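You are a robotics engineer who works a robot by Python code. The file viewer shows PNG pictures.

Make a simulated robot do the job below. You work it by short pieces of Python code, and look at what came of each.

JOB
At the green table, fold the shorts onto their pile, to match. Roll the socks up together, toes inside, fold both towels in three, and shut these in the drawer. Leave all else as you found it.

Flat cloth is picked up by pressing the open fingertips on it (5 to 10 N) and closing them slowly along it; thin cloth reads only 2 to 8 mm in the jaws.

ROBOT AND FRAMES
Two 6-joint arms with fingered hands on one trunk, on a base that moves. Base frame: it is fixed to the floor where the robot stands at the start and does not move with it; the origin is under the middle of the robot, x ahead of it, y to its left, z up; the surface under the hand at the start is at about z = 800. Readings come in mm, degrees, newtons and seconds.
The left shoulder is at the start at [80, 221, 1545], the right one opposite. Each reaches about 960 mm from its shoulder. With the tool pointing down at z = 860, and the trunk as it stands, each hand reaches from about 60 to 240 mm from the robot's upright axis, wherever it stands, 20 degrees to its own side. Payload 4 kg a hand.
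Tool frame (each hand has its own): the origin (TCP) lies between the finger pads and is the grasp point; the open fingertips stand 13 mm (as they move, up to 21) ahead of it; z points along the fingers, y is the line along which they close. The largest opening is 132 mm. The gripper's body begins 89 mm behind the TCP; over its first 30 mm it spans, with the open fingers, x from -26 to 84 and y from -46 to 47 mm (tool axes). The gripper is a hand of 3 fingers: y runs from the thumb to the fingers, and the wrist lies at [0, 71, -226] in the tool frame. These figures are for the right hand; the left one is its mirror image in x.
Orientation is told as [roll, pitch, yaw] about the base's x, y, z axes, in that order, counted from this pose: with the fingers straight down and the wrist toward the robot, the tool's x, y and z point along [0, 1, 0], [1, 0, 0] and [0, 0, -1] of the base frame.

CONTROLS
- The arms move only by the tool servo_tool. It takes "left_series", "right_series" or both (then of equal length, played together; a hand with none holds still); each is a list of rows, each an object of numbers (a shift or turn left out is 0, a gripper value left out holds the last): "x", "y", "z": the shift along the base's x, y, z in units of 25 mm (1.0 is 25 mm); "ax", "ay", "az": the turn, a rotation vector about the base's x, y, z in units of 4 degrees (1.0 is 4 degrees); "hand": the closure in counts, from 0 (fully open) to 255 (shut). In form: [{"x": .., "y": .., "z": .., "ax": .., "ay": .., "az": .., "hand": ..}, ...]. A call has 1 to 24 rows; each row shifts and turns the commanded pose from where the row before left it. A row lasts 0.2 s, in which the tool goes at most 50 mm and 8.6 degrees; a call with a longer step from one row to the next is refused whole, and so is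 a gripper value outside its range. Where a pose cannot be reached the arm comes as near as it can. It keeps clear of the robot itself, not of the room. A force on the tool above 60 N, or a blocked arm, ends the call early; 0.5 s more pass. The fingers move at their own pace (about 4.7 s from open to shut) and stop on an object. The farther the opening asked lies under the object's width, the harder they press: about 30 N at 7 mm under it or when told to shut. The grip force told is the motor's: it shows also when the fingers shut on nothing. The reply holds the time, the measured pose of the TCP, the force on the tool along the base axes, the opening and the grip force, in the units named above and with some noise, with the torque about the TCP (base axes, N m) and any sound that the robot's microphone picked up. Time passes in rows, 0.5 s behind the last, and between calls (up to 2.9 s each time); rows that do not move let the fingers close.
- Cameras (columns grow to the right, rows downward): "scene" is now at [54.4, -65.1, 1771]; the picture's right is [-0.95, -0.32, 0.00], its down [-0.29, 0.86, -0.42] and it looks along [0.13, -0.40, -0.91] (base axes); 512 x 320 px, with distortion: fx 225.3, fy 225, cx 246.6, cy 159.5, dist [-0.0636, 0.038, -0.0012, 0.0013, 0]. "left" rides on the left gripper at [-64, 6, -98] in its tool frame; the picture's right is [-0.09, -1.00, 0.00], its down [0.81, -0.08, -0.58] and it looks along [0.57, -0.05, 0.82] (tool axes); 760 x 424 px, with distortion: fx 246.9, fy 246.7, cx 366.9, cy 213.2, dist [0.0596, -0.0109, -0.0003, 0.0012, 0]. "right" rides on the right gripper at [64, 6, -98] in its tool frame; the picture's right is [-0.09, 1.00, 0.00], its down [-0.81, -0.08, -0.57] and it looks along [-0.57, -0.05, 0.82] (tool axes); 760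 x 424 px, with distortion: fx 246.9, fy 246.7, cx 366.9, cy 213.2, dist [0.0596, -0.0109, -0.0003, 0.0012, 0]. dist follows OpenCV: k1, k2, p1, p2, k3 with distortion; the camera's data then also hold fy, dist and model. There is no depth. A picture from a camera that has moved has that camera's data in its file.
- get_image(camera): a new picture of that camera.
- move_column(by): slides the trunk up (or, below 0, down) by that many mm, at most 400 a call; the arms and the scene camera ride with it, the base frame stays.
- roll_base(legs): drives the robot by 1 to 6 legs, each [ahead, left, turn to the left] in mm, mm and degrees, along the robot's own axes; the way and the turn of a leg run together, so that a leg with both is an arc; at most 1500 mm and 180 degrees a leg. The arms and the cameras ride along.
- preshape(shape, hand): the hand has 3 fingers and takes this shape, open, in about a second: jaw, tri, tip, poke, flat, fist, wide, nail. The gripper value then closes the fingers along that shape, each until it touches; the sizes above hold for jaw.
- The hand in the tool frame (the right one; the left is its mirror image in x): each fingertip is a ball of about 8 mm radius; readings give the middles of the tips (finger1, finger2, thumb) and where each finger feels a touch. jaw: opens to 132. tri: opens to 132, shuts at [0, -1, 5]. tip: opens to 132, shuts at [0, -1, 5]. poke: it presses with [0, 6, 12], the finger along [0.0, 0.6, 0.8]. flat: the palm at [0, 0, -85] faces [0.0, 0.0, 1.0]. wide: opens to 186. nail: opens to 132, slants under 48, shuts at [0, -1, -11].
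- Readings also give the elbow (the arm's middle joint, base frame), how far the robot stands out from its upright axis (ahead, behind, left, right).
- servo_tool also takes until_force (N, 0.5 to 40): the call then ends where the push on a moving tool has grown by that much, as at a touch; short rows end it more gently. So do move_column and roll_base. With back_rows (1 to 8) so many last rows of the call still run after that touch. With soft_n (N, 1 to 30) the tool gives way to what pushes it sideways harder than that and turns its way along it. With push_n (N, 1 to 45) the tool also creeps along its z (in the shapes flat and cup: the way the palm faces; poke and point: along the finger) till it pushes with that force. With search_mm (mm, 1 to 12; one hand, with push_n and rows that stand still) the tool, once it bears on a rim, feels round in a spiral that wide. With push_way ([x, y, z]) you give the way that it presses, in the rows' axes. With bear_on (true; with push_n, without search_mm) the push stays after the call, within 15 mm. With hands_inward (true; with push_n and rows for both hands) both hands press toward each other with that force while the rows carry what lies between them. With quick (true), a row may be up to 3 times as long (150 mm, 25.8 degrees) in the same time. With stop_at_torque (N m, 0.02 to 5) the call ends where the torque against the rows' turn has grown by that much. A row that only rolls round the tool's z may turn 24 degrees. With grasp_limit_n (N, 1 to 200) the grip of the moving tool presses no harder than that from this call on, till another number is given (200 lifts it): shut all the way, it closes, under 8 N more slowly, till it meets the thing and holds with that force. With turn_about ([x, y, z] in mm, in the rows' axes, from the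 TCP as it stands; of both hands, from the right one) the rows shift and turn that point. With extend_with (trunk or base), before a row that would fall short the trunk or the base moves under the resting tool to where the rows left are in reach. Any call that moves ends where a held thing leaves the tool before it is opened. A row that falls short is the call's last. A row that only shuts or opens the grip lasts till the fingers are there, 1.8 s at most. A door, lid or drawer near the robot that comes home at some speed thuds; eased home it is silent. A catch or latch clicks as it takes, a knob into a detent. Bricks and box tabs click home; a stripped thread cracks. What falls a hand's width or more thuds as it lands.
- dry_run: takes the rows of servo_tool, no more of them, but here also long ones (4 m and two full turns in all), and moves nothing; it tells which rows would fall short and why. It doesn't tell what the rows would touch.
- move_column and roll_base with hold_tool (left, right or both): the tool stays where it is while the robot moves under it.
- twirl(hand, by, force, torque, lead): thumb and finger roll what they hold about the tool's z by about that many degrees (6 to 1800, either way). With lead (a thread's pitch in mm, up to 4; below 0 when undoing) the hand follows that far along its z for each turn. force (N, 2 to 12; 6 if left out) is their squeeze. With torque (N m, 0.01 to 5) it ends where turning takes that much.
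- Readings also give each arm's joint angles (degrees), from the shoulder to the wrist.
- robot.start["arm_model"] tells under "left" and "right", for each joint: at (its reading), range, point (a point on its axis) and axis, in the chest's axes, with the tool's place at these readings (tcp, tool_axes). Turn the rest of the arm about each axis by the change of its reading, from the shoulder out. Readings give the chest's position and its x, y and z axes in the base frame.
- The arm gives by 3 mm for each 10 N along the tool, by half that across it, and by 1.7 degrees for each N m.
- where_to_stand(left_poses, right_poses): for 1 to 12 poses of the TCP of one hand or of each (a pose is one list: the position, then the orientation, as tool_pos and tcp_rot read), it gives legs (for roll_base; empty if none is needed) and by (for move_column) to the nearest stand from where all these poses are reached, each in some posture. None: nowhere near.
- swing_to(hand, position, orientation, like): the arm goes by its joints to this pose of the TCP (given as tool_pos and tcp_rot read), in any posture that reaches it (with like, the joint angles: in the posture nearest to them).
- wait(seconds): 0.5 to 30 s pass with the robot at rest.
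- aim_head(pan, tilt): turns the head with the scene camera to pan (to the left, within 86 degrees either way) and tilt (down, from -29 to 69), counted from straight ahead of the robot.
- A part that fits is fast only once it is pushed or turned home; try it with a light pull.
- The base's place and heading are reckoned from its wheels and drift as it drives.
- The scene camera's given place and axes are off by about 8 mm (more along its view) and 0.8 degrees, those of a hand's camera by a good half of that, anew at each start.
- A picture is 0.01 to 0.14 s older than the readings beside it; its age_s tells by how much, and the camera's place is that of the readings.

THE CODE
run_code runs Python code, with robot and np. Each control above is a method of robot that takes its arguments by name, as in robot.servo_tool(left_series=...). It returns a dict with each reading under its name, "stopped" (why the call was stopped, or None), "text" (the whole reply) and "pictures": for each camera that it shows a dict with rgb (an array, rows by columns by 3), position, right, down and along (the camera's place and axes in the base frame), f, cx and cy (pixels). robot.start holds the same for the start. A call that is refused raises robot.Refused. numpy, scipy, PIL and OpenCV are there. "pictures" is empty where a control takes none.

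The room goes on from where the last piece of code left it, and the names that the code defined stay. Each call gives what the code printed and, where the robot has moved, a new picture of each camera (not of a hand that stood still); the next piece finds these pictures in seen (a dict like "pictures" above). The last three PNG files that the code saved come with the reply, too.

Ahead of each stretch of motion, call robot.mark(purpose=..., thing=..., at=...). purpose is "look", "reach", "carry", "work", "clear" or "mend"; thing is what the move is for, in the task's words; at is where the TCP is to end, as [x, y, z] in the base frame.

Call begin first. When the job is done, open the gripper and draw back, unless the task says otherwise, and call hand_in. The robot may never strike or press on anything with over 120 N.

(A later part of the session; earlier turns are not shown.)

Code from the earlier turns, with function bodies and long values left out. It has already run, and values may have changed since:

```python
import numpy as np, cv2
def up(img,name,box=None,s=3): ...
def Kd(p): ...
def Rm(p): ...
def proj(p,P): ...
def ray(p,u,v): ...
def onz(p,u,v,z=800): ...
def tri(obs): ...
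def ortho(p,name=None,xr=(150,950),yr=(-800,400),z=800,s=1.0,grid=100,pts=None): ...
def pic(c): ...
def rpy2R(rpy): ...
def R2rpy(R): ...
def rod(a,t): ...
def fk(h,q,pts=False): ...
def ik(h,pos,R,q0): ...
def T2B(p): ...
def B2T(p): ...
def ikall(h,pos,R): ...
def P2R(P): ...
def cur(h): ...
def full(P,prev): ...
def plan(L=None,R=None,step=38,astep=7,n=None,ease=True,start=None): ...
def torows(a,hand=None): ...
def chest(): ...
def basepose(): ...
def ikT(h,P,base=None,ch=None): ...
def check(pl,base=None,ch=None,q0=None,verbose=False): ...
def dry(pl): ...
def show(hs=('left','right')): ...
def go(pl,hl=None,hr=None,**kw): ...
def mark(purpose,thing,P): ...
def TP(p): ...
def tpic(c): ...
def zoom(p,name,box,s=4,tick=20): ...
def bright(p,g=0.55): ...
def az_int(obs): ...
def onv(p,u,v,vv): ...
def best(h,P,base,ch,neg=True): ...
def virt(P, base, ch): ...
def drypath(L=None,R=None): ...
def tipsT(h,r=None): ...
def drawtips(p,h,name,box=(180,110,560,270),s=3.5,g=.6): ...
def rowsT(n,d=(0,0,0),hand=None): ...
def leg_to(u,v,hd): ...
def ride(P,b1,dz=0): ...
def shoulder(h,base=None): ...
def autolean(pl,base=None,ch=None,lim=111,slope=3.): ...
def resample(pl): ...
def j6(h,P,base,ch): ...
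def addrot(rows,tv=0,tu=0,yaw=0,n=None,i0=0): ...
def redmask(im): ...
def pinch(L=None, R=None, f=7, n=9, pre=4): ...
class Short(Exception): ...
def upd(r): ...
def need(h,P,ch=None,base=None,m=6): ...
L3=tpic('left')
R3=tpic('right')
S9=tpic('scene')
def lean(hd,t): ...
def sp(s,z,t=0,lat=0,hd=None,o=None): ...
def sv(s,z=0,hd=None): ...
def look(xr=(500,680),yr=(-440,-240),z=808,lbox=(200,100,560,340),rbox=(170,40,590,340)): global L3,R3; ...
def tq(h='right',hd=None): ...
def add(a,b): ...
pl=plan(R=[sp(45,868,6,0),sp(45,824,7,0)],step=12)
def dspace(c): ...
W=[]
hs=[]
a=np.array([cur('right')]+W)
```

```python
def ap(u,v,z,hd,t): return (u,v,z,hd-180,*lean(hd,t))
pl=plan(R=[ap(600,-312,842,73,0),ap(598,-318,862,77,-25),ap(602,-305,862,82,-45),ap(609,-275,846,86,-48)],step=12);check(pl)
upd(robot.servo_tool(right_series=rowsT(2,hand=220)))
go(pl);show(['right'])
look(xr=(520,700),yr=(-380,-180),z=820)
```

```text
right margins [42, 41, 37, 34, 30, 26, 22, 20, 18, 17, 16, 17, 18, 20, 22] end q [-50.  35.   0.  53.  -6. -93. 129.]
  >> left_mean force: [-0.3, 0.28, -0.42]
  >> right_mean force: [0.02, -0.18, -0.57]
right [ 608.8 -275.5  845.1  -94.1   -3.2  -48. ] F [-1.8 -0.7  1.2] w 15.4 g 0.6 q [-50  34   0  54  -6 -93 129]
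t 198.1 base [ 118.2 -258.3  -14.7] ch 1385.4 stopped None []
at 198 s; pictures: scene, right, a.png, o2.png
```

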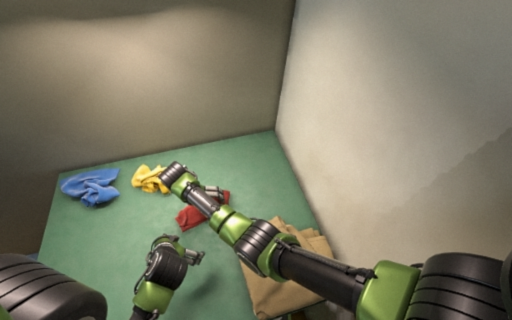

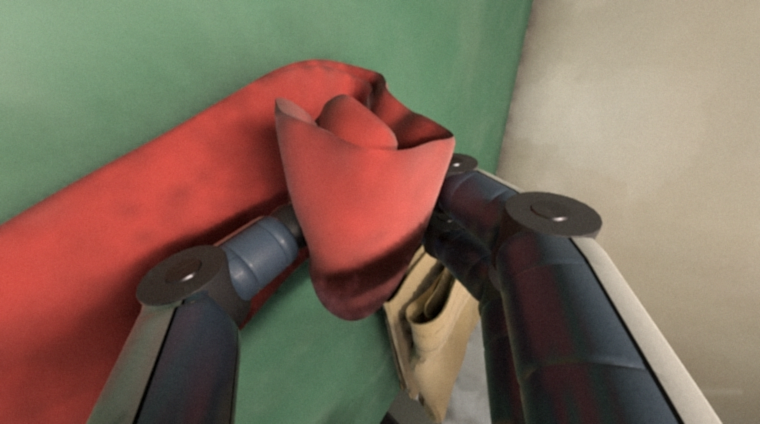

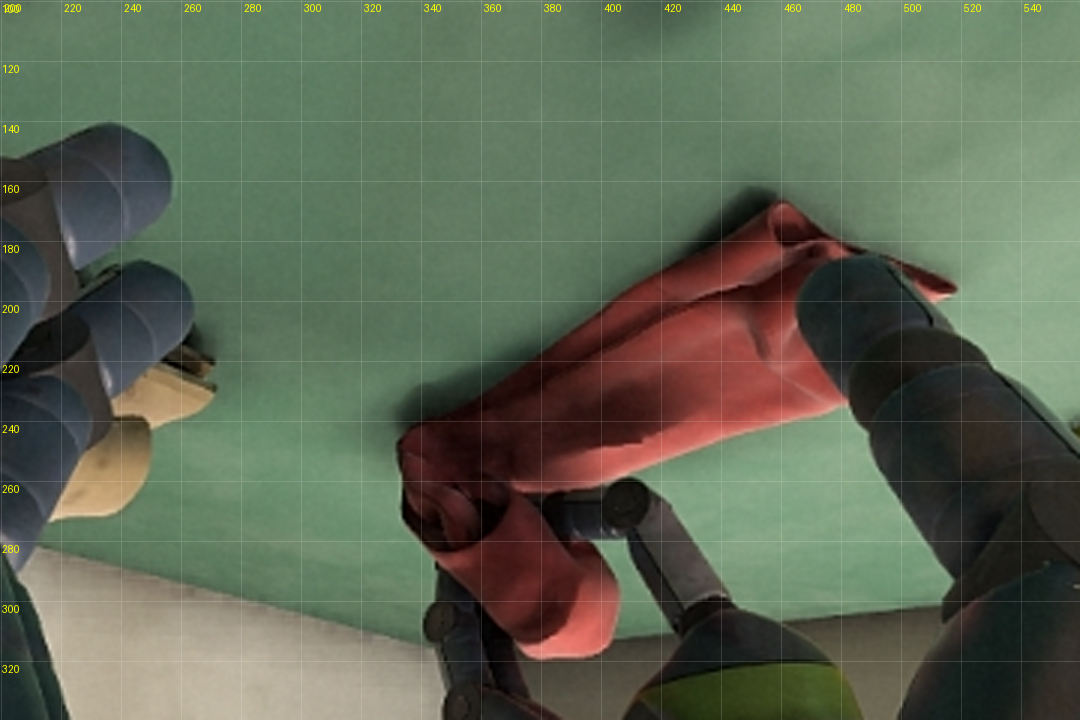

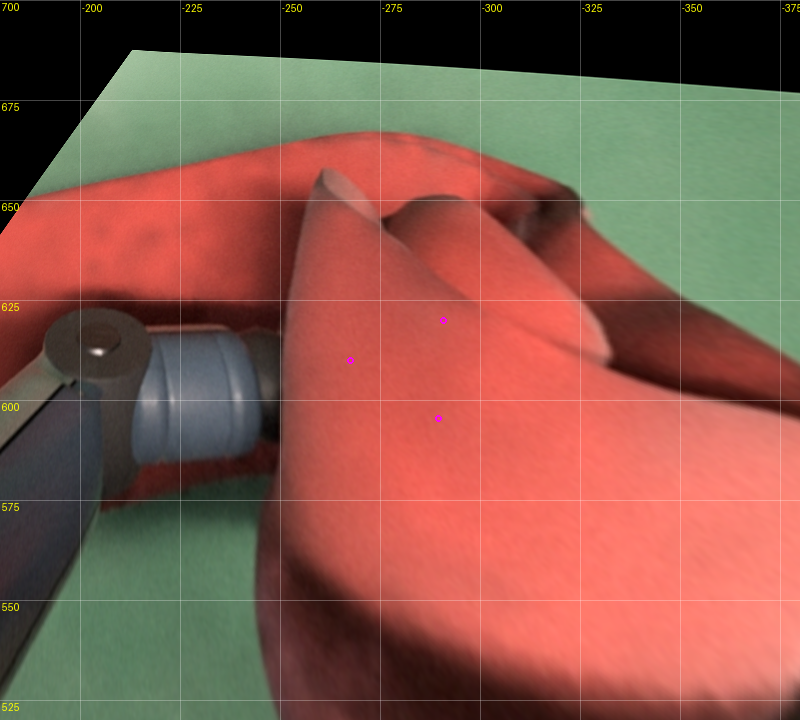

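```python
pl=plan(R=[ap(610,-264,843,87,-38),ap(611,-250,842,89,-18),ap(611,-246,852,91,-6),ap(612,-265,885,95,4)],step=8,astep=5);print(len(pl['right']))
go(pl,hr=[205,190,175,165,160,160,160,160,150,135,120,100,80,66]);show(['right'])
look(xr=(520,700),yr=(-360,-80),z=820)
```

```text
16
right [ 6.124e+02 -2.647e+02  8.846e+02 -8.470e+01 -3.000e-01  4.000e+00] F [-0.7  0.7 -0.6] w 98.6 g 0.0 q [-31  20   0  87  43 -94 109]
t 201.7 base [ 118.2 -258.3  -14.7] ch 1385.4 stopped None []
at 202 s; pictures: scene, right, a.png, o2.png
```

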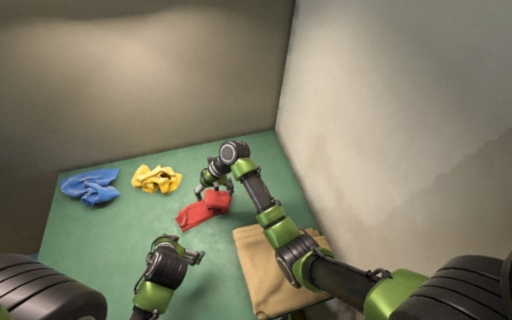

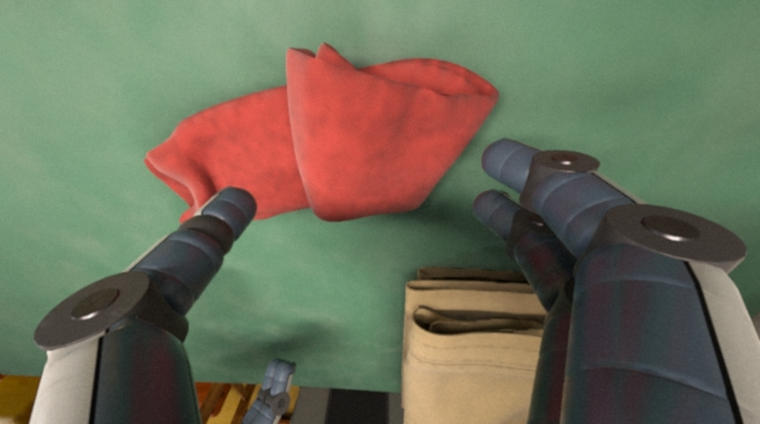

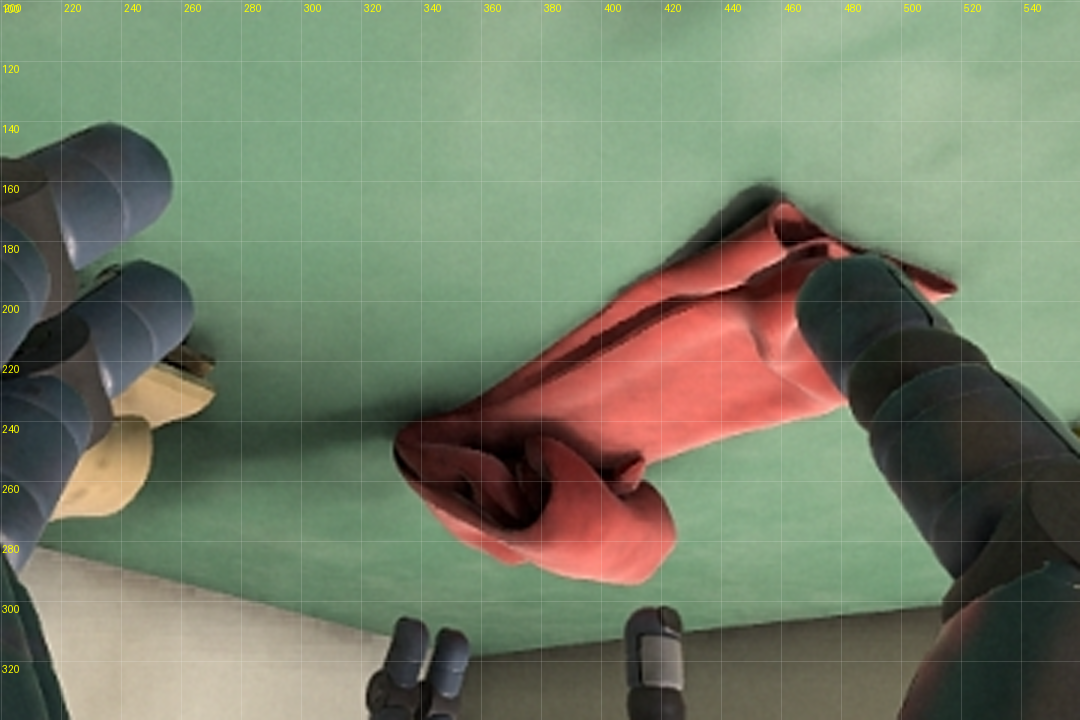

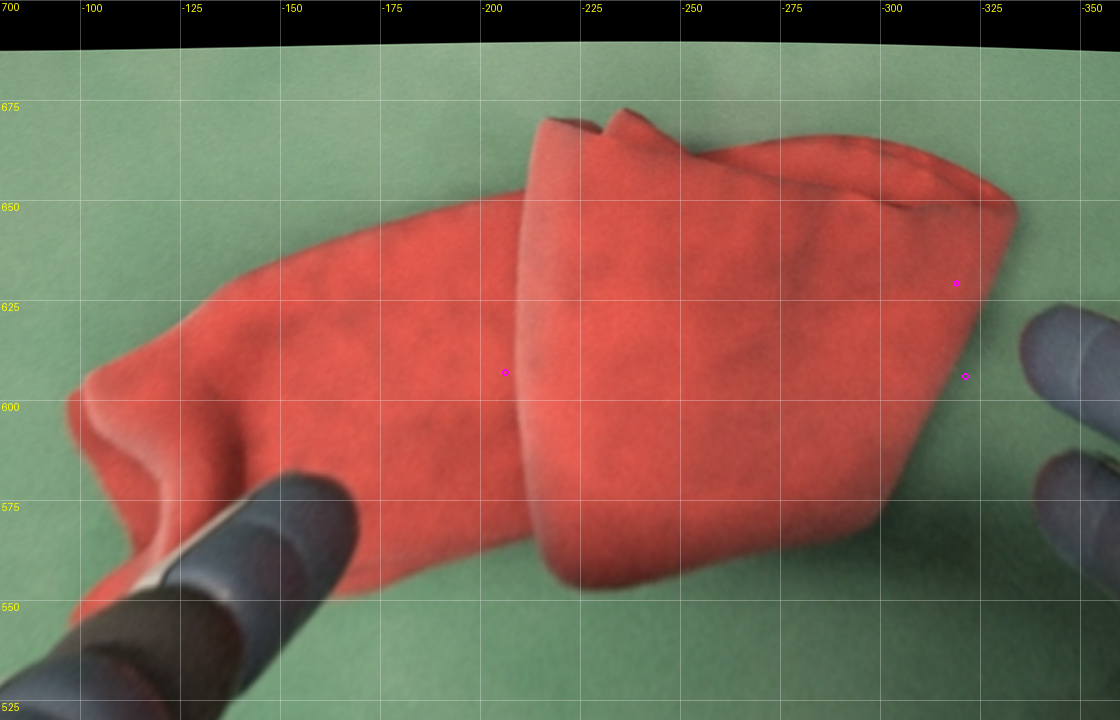

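```python
pl=plan(R=[ap(608,-255,872,92,22),ap(608,-245,838,92,26)],step=12);check(pl);go(pl,hr=[80,100,120,130]);show(['right']);print(tipsT('right').round())
upd(robot.servo_tool(right_series=rowsT(6,(0,0,-1),(130,212))+rowsT(1,hand=212)));show(['right']);print(tipsT('right').round())
look(xr=(520,700),yr=(-360,-80),z=825)
```

```text
right margins [20, 22, 24, 26, 27, 28, 29, 30, 31] end q [-24.  16.   0.  76.  66. -84.  95.]
right [ 607.9 -245.1  839.7  -88.3   -1.    26. ] F [ 0.  -0.7  3.3] w 63.7 g 0.1 q [-25  16   0  77  66 -84  96]
t 203.9 base [ 118.2 -258.4  -14.7] ch 1385.5 stopped None []
[[ 621. -279.  818.]
 [ 597. -278.  818.]
 [ 606. -206.  853.]]
right [ 607.5 -245.2  837.4  -88.2   -1.1   26.1] F [0.3 0.2 0.7] w 14.7 g 1.2 q [-25  16   0  76  66 -83  95]
t 206.6 base [ 118.2 -258.3  -14.7] ch 1385.4 stopped None []
[[ 620. -257.  826.]
 [ 596. -257.  827.]
 [ 607. -232.  841.]]
at 207 s; pictures: scene, right, a.png, o2.png
```

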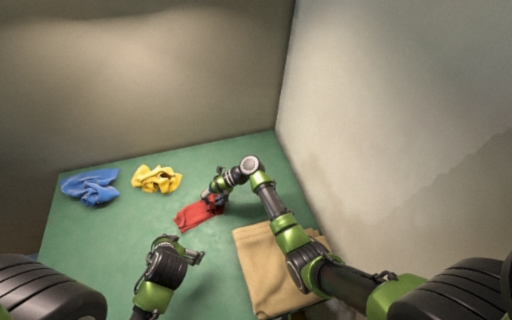

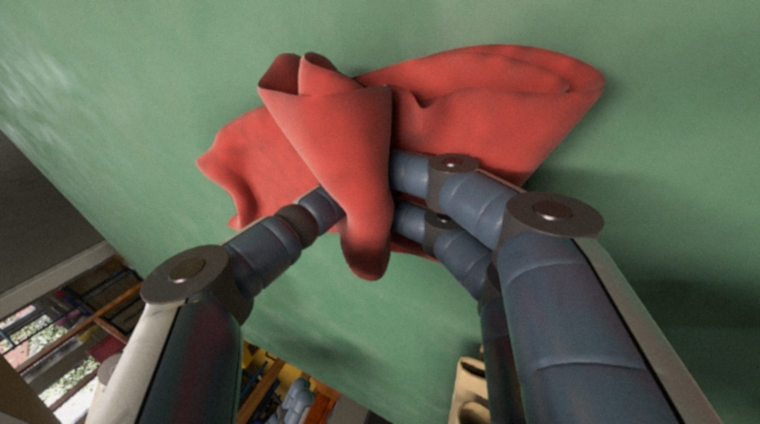

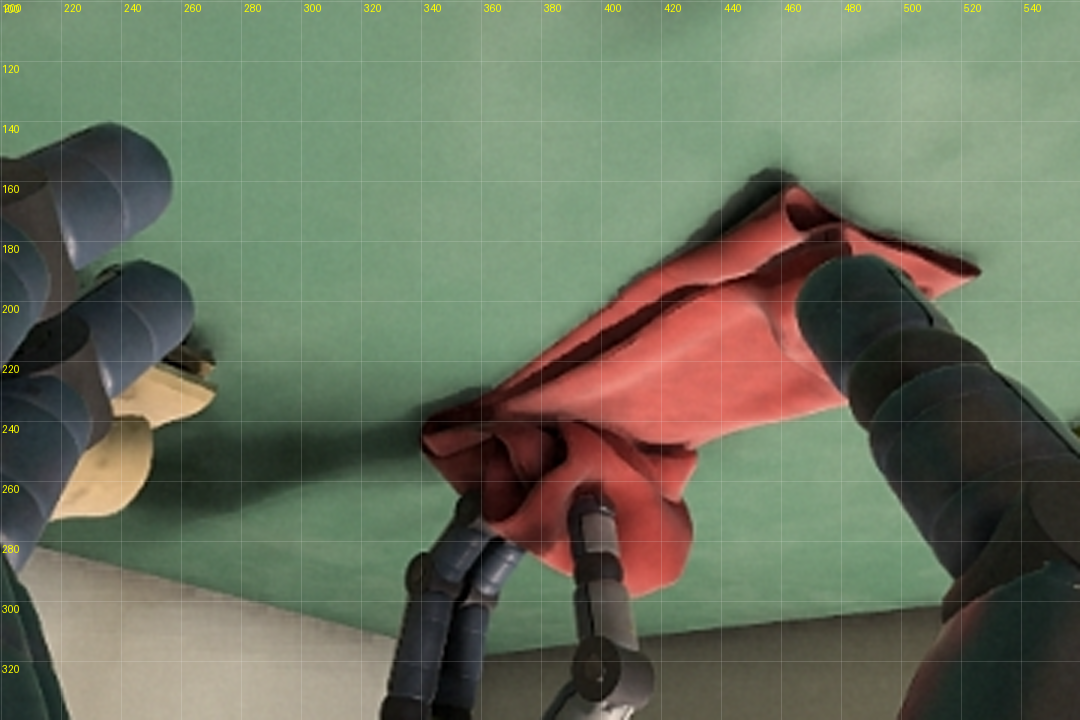

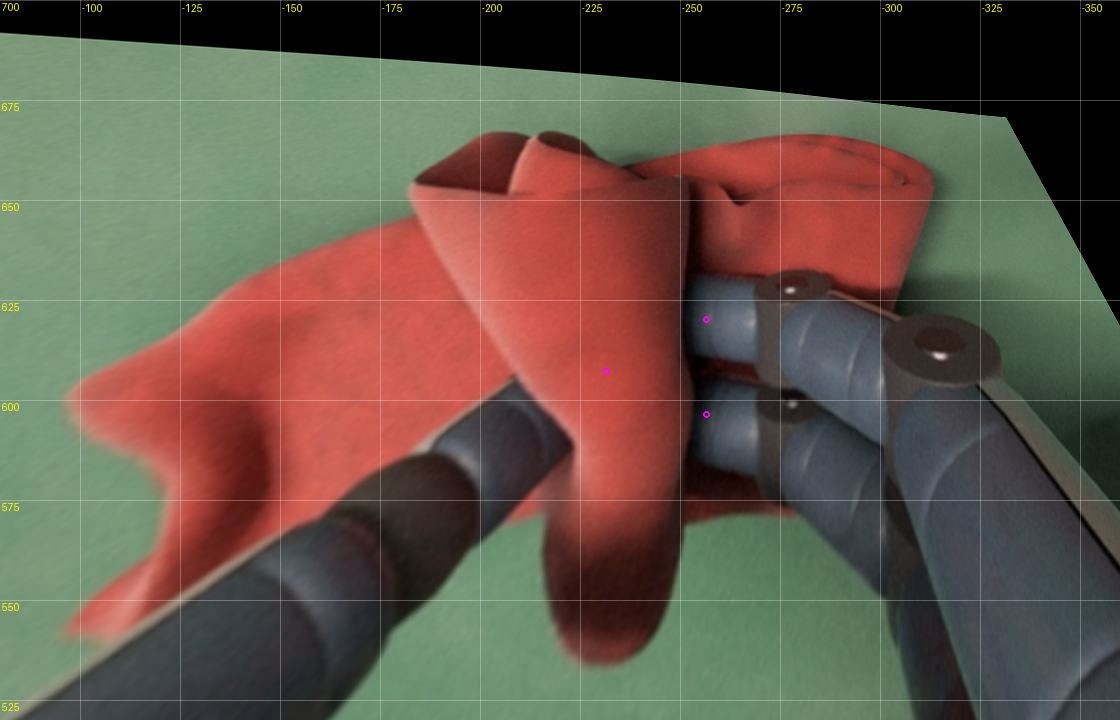

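```python
pl=plan(R=[ap(607,-252,846,93,0),ap(607,-262,850,94,-25),ap(607,-268,846,95,-48)],step=12);check(pl)
go(pl,hr=232);show(['right'])
look(xr=(520,700),yr=(-360,-80),z=825)
```

```text
right margins [31, 31, 30, 29, 28, 26, 25, 23, 22, 21, 20, 20, 20, 20] end q [-51.  32.   0.  58.  -7. -94. 121.]
right [ 607.7 -267.   846.2  -84.7    4.5  -47.8] F [-1.  -0.4  0.5] w 8.6 g 0.5 q [-52  32   0  59  -7 -94 121]
t 209.6 base [ 118.2 -258.3  -14.7] ch 1385.4 stopped None []
at 210 s; pictures: scene, right, a.png, o2.png
```

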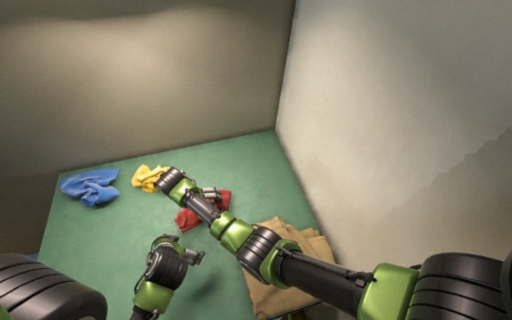

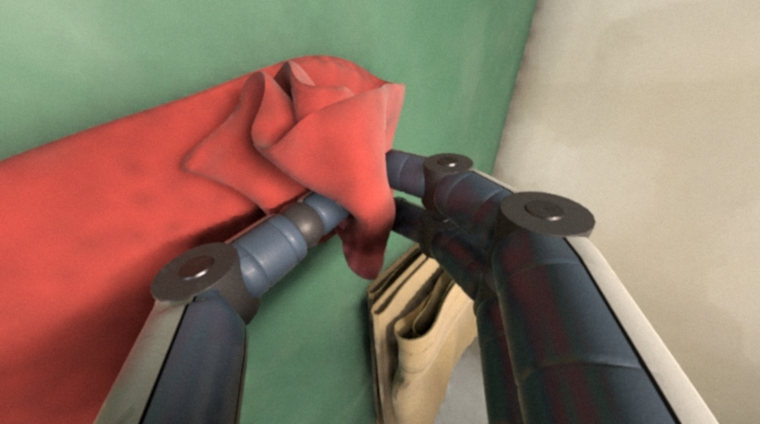

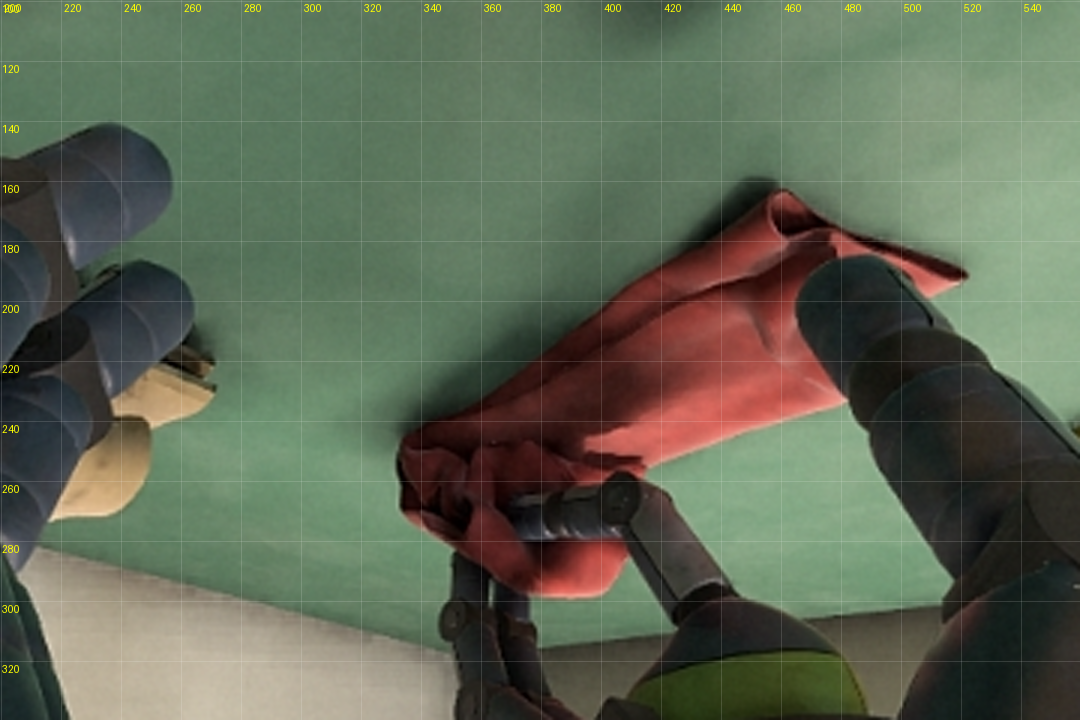

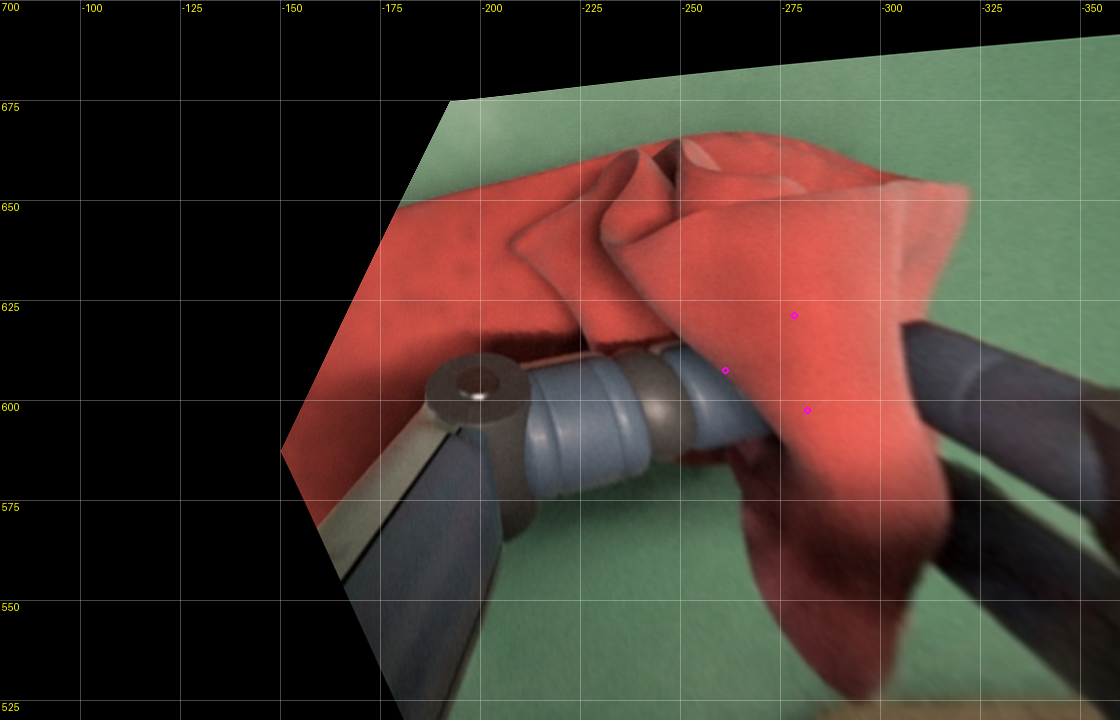

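```python
mark("mend","socks",(578,-385,825))
pl=plan(R=[ap(603,-300,866,86,-20),ap(590,-350,858,76,5),ap(572,-398,828,69,22)],step=14);check(pl)
go(pl,hr=250);show(['right'])
look(xr=(520,700),yr=(-440,-200),z=815)
```

```text
right margins [20, 20, 18, 18, 18, 19, 21, 23, 26, 28, 29, 31, 32, 33, 34] end q [ -7.   0.   0.  96.  60. -81. 102.]
right [ 571.3 -398.7  828.5 -111.     7.8   20.6] F [-0.   0.7  0.3] w 8.3 g 25.0 q [ -8   0   0  96  60 -81 102]
t 213.2 base [ 118.2 -258.3  -14.7] ch 1385.4 stopped None []
at 213 s; pictures: scene, right, a.png, o2.png
```

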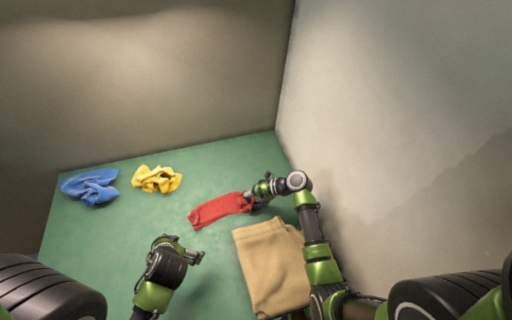

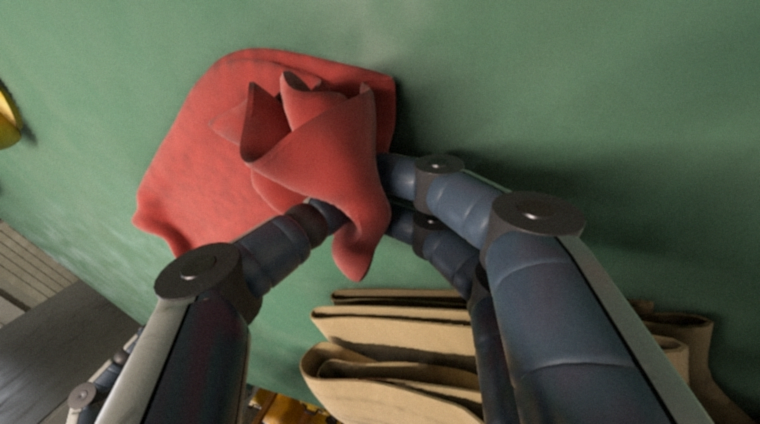

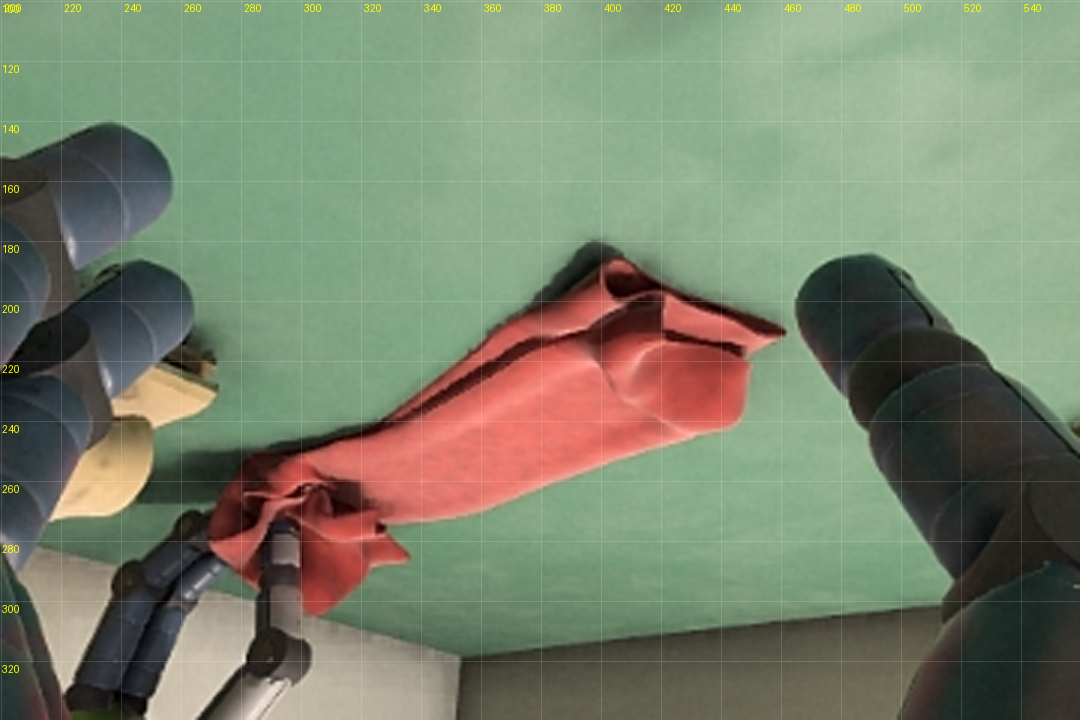

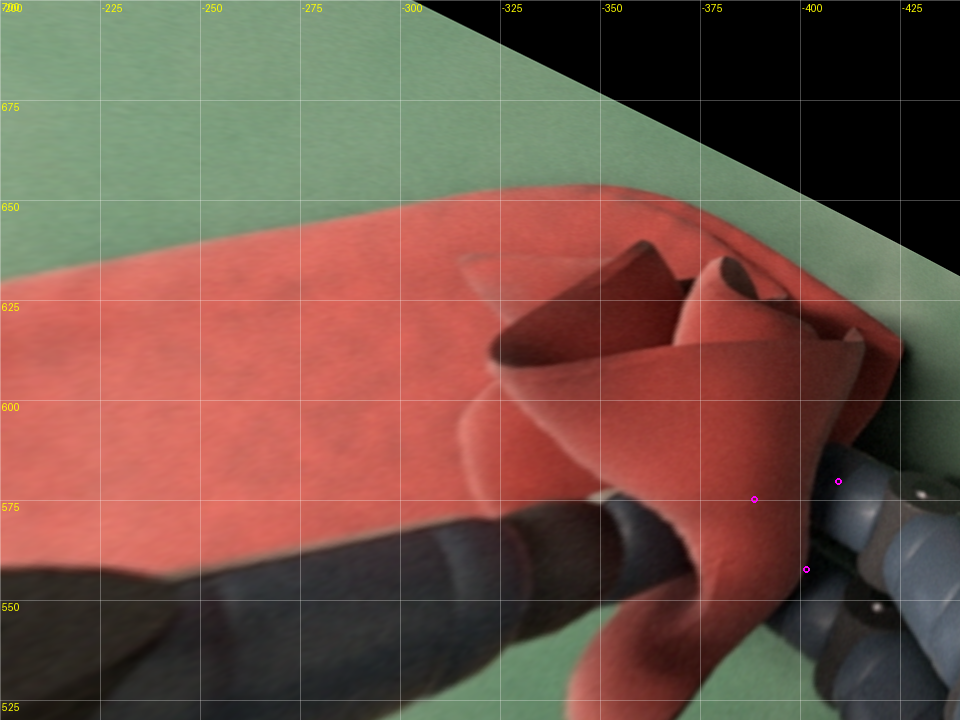

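```python
pl=plan(R=[ap(570,-385,823,71,15),ap(560,-300,823,74,12),ap(556,-225,823,76,12)],L=[(470,-90,880,-135,10,-10),(490,-20,880,-130,6,-5),(505,20,870,-125,3,0)],step=18);check(pl)
go(pl,hl=[100,150,200,230,240]);show()
L3=tpic('left');R3=tpic('right');S9=tpic('scene');ortho(S9,'o1.png',xr=(400,750),yr=(-450,150),s=2,z=808,grid=50)
ortho(L3,'o3.png',xr=(440,700),yr=(-250,100),s=3,z=808,grid=25,pts=tipsT('left'))
```

```text
left margins [7, 7, 7, 6, 6, 7, 7, 8, 8, 9, 10, 11, 12, 13, 14] end q [  22.  -27.    0.  133.  -29.  -76. -132.]
right margins [33, 33, 33, 33, 33, 34, 35, 37, 38, 40, 41, 43, 44, 45, 46] end q [-36.   6.   0.  93.  44. -69. 120.]
  >> left hand out of reach, approached as far as the arm can: row 7 (row 7: the arm would meet the robot's body; short by 6.0 mm and 1.0 degrees)
left [ 481.6  -49.7  880.4 -132.9    7.4   -7.2] F [-0.3 -0.1  0. ] w 7.0 g 0.1 q [  11  -36    0  139  -25  -71 -125]
right [ 564.7 -338.   823.6 -107.2    3.9   12.1] F [-0.3 -1.   3.7] w 8.6 g 25.4 q [-21   2   0  98  48 -78 112]
t 216.0 base [ 118.2 -258.3  -14.7] ch 1385.4 stopped None []
Traceback (most recent call last):
  File "code76", line 3, in <module>
    go(pl,hl=[100,150,200,230,240]);show()
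    ~~^^^^^^^^^^^^^^^^^^^^^^^^^^^^^
  File "code8", line 99, in go
    r=upd(robot.servo_tool(**{h+'_series':s[i:i+sz] for h,s in S.items()},**kw))
  File "code54", line 9, in upd
    if bad: show();raise Short('out of reach')
                   ^^^^^^^^^^^^^^^^^^^^^^^^^^^
Short: out of reach
at 216 s; pictures: scene, right, left
```

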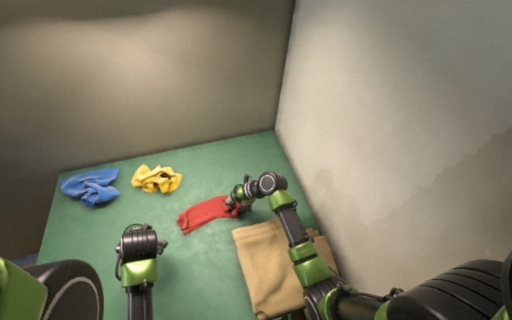

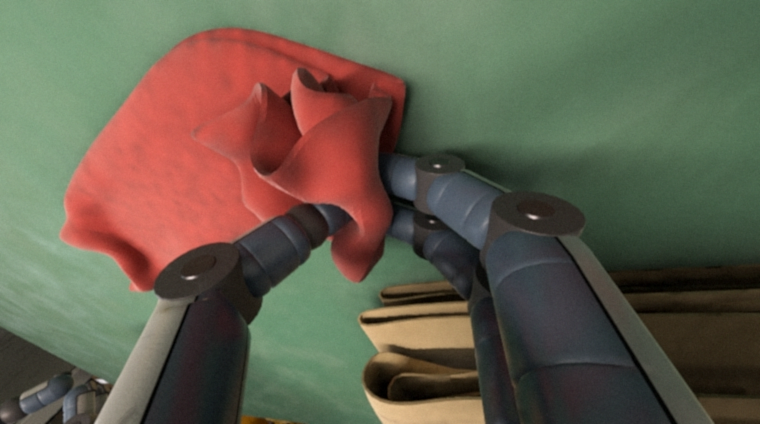

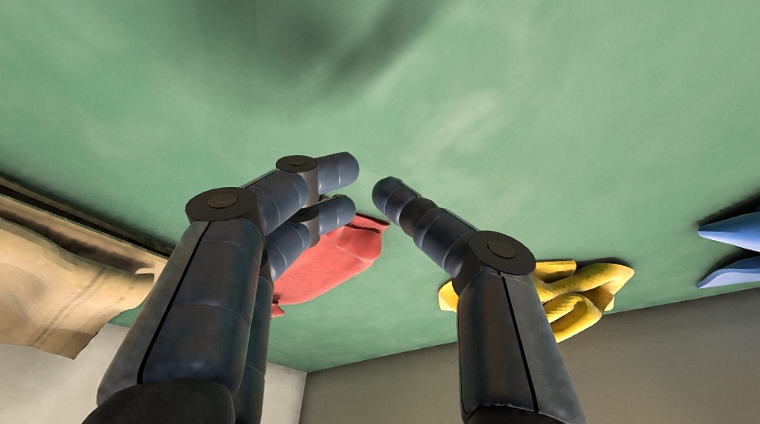

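```python
pl=plan(R=[ap(561,-300,827,74,12),ap(558,-235,827,76,12)],L=[(525,-15,880,-126,4,-4),(548,10,865,-120,0,0)],step=18);check(pl);dry(pl)
go(pl,hl=240);show()
L3=tpic('left');R3=tpic('right');S9=tpic('scene');ortho(S9,'o1.png',xr=(400,750),yr=(-450,150),s=2,z=808,grid=50)
ortho(L3,'o3.png',xr=(440,700),yr=(-250,100),s=3,z=808,grid=25,pts=tipsT('left'))
ortho(R3,'o2.png',xr=(440,700),yr=(-300,50),s=3,z=808,grid=25,pts=tipsT('right'))
```

```text
left margins [7, 8, 10, 11, 13, 15, 16, 18, 20, 21] end q [  17.  -17.    0.  126.  -33.  -85. -127.]
right margins [37, 37, 38, 38, 39, 40, 41, 43, 44, 44] end q [-35.   6.   0.  94.  44. -70. 120.]
left hand would fall short: row 1, 2, 3, 4, 5 (row 1: the arm would meet the robot's body; short by 6.0 mm and 1.0 degrees; another posture of the arm reaches the last pose; with extend_with the robot looks for a place from which the rows are in reach)
left fingertips at the last pose, as now bent (base frame): [[508.0, -157.0, 859.0], [524.0, -176.0, 859.0], [534.0, -151.0, 860.0]]
right fingertips at the last pose, as now bent (base frame): [[464.0, -409.0, 819.0], [444.0, -396.0, 820.0], [464.0, -387.0, 825.0]]
  >> left hand out of reach, approached as far as the arm can: row 1 (row 1: the arm would meet the robot's body; short by 6.0 mm and 1.0 degrees)
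left [ 483.2  -48.6  879.5 -132.9    7.4   -7.2] F [ 0.2 -0.  -0.1] w 7.0 g 0.1 q [  12  -35    0  139  -25  -71 -125]
right [ 563.7 -334.6  824.1 -107.2    3.9   12.1] F [ 0.2 -0.9  3.3] w 8.6 g 25.8 q [-21   2   0  98  48 -77 112]
t 216.8 base [ 118.2 -258.3  -14.7] ch 1385.4 stopped None []
Traceback (most recent call last):
  File "code77", line 3, in <module>
    go(pl,hl=240);show()
    ~~^^^^^^^^^^^
  File "code8", line 99, in go
    r=upd(robot.servo_tool(**{h+'_series':s[i:i+sz] for h,s in S.items()},**kw))
  File "code54", line 9, in upd
    if bad: show();raise Short('out of reach')
                   ^^^^^^^^^^^^^^^^^^^^^^^^^^^
Short: out of reach
at 217 s; pictures: scene, right
```

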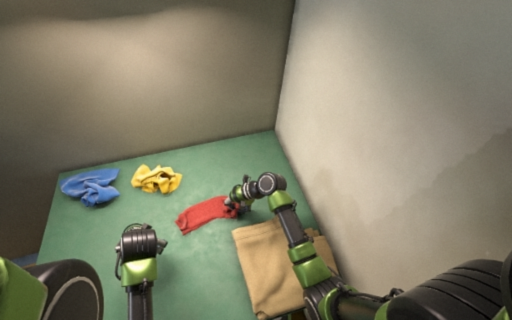

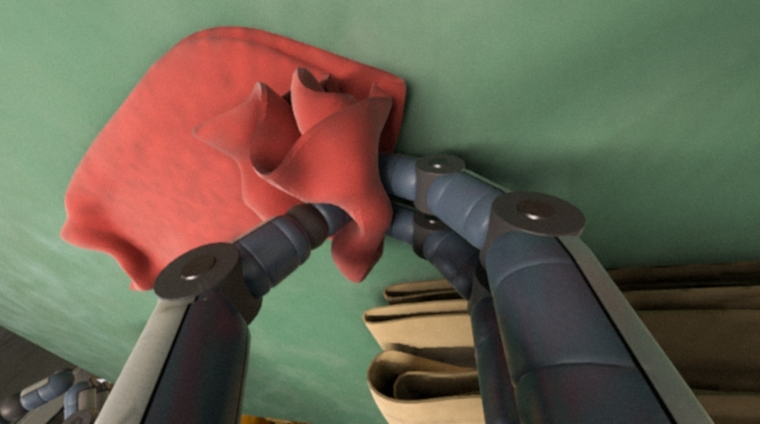

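```python
_go=go
def drytext(pl):
    kw={}
    for h,a in pl.items():
        if len(a)>25: a=a[np.round(np.linspace(0,len(a)-1,25)).astype(int)]
        kw[h+'_series']=torows(a)
    return robot.dry_run(**kw)['text']
def go(pl,hl=None,hr=None,force=False,**kw):
    t=drytext(pl)
    if 'every row is in reach' not in t and not force:
        print(t);raise Short('dry run')
    return _go(pl,hl,hr,**kw)
pl=plan(R=[ap(561,-300,827,74,12),ap(558,-235,827,76,12)],L=[(540,-48,880,-126,2,-4),(560,5,865,-118,0,0)],step=18);check(pl)
go(pl,hl=240);show()
L3=tpic('left');R3=tpic('right');S9=tpic('scene');ortho(S9,'o1.png',xr=(400,750),yr=(-450,150),s=2,z=808,grid=50)
ortho(L3,'o3.png',xr=(440,700),yr=(-250,100),s=3,z=808,grid=25,pts=tipsT('left'))
ortho(R3,'o2.png',xr=(440,700),yr=(-300,50),s=3,z=808,grid=25,pts=tipsT('right'))
```

```text
left margins [8, 9, 11, 13, 15, 17, 19, 21, 22, 23] end q [  16.  -15.    0.  124.  -34.  -88. -124.]
right margins [37, 37, 38, 38, 39, 40, 41, 42, 44, 44] end q [-35.   6.   0.  94.  44. -70. 120.]
left [ 5.604e+02  6.000e+00  8.649e+02 -1.178e+02 -2.000e-01  0.000e+00] F [ 0.3  0.1 -0.6] w 7.0 g 0.0 q [  16  -15    0  124  -34  -88 -125]
right [ 558.1 -234.3  825.8 -104.     2.3   11.3] F [-0.2 -0.7  1. ] w 8.6 g 24.6 q [-35   6   0  93  43 -70 120]
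t 219.2 base [ 118.2 -258.3  -14.7] ch 1385.4 stopped None []
at 219 s; pictures: scene, right, left, o1.png, o3.png, o2.png
```

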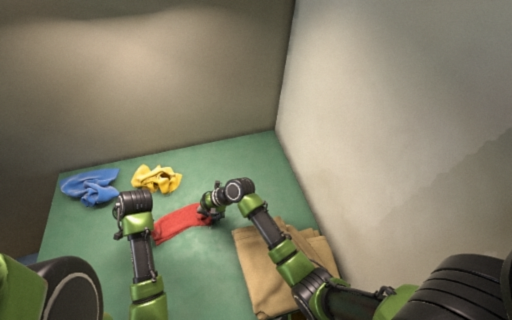

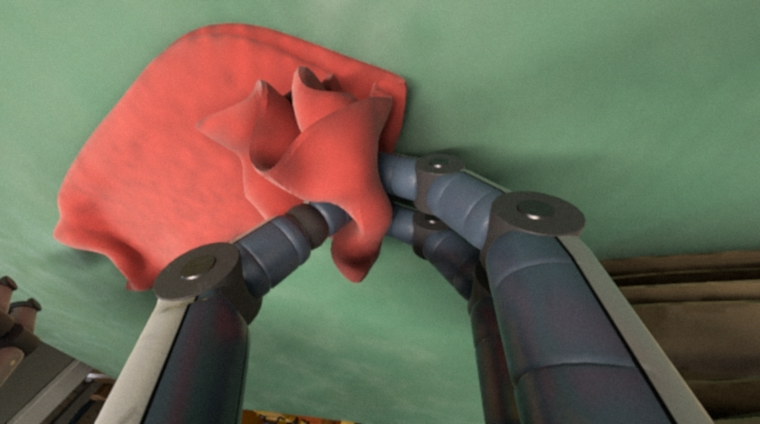

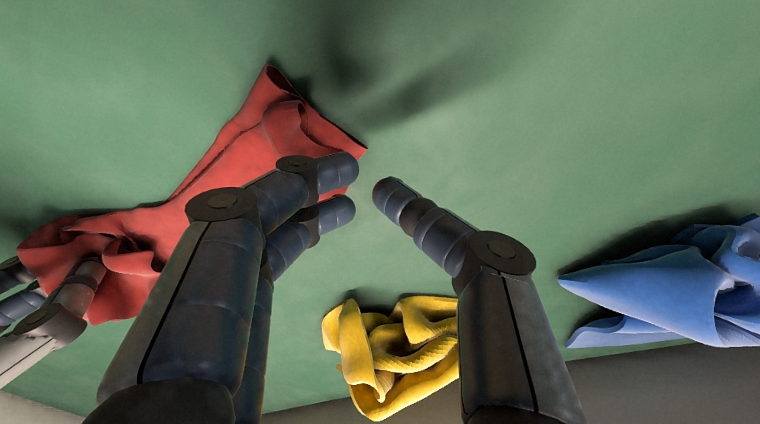

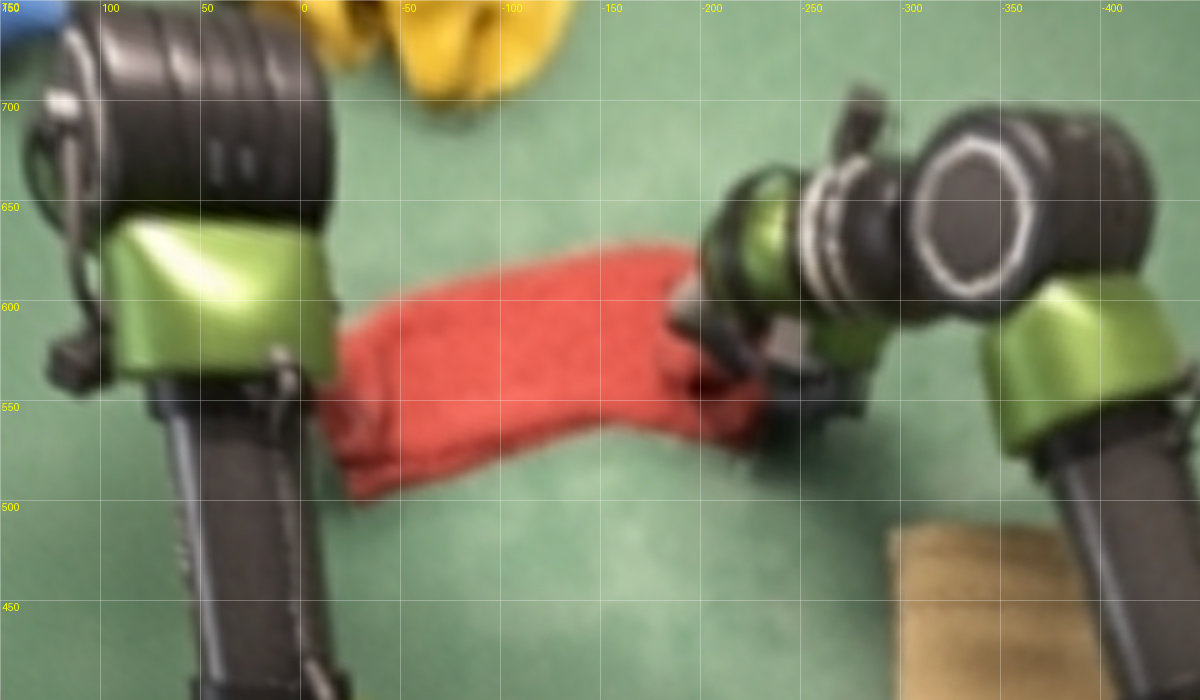

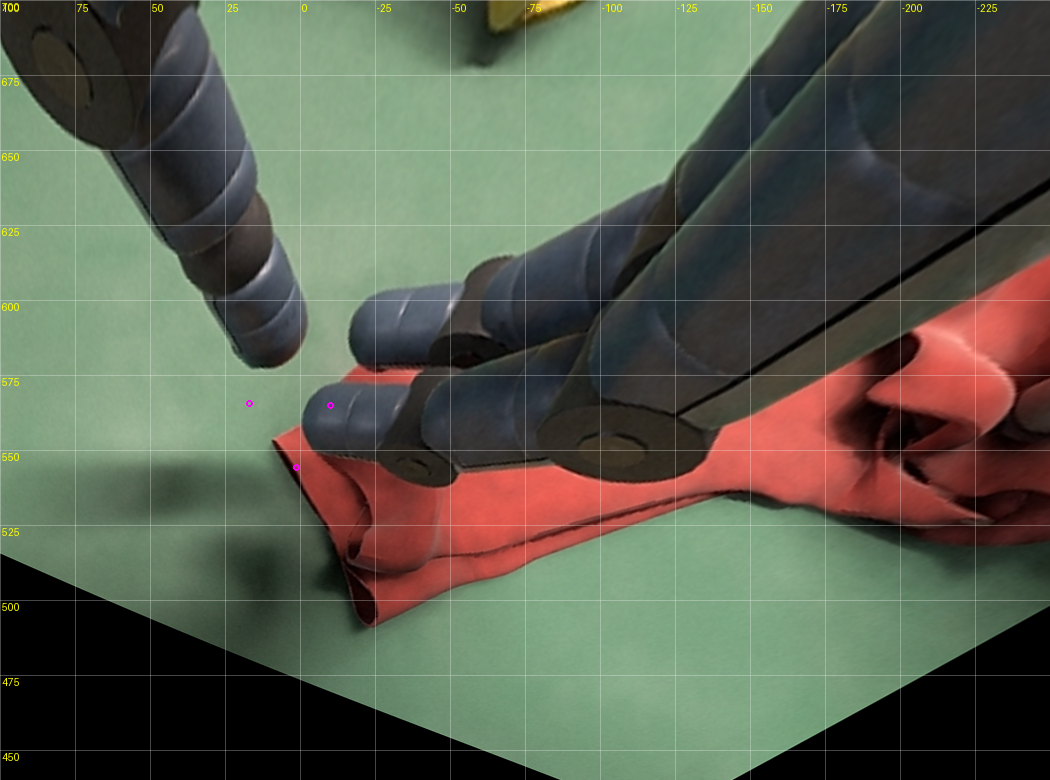

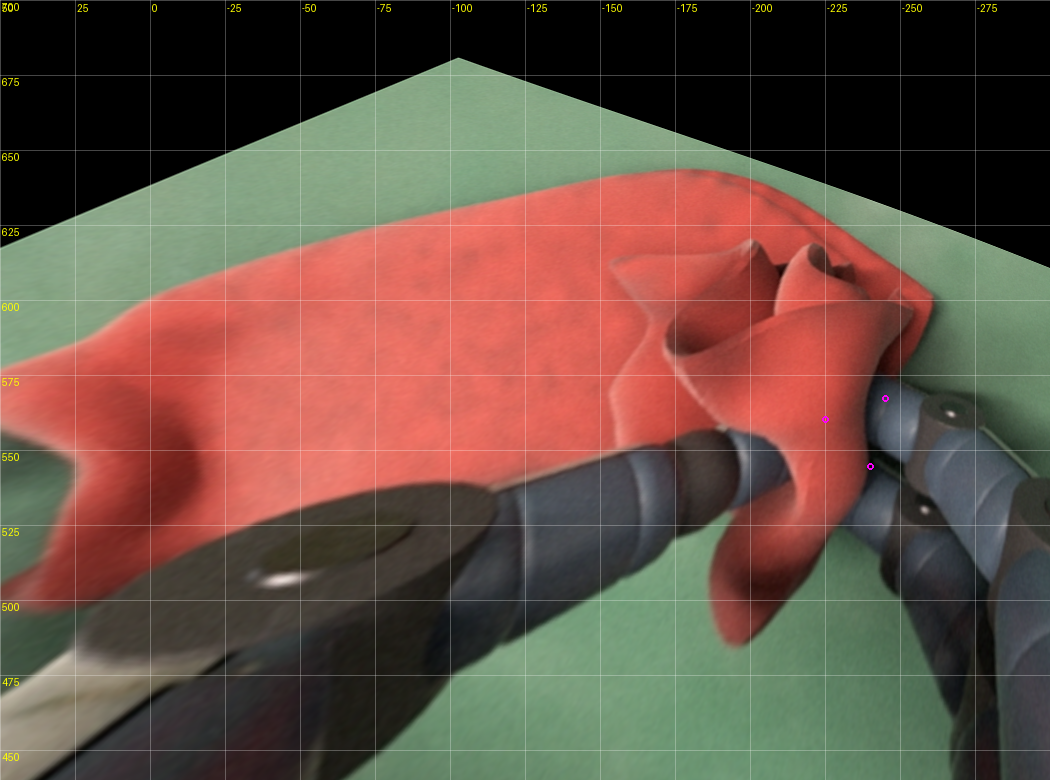

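```python
pl=plan(R=[ap(618,-222,827,91,12)],L=[(562,-40,850,-112,0,-4)],step=18);check(pl);go(pl)
L3=tpic('left');ortho(L3,'o3.png',xr=(440,700),yr=(-250,100),s=3,z=808,grid=25,pts=tipsT('left'))
R3=tpic('right');ortho(R3,'o2.png',xr=(480,740),yr=(-300,50),s=3,z=808,grid=25,pts=tipsT('right'))
```

```text
left margins [23, 23, 24, 23, 22, 21] end q [   9.  -13.    0.  121.  -34.  -94. -113.]
right margins [44, 43, 40, 38, 36, 35] end q [-32.  20.   0.  75.  50. -80. 104.]
at 221 s; pictures: scene, right, left, o3.png, o2.png
```

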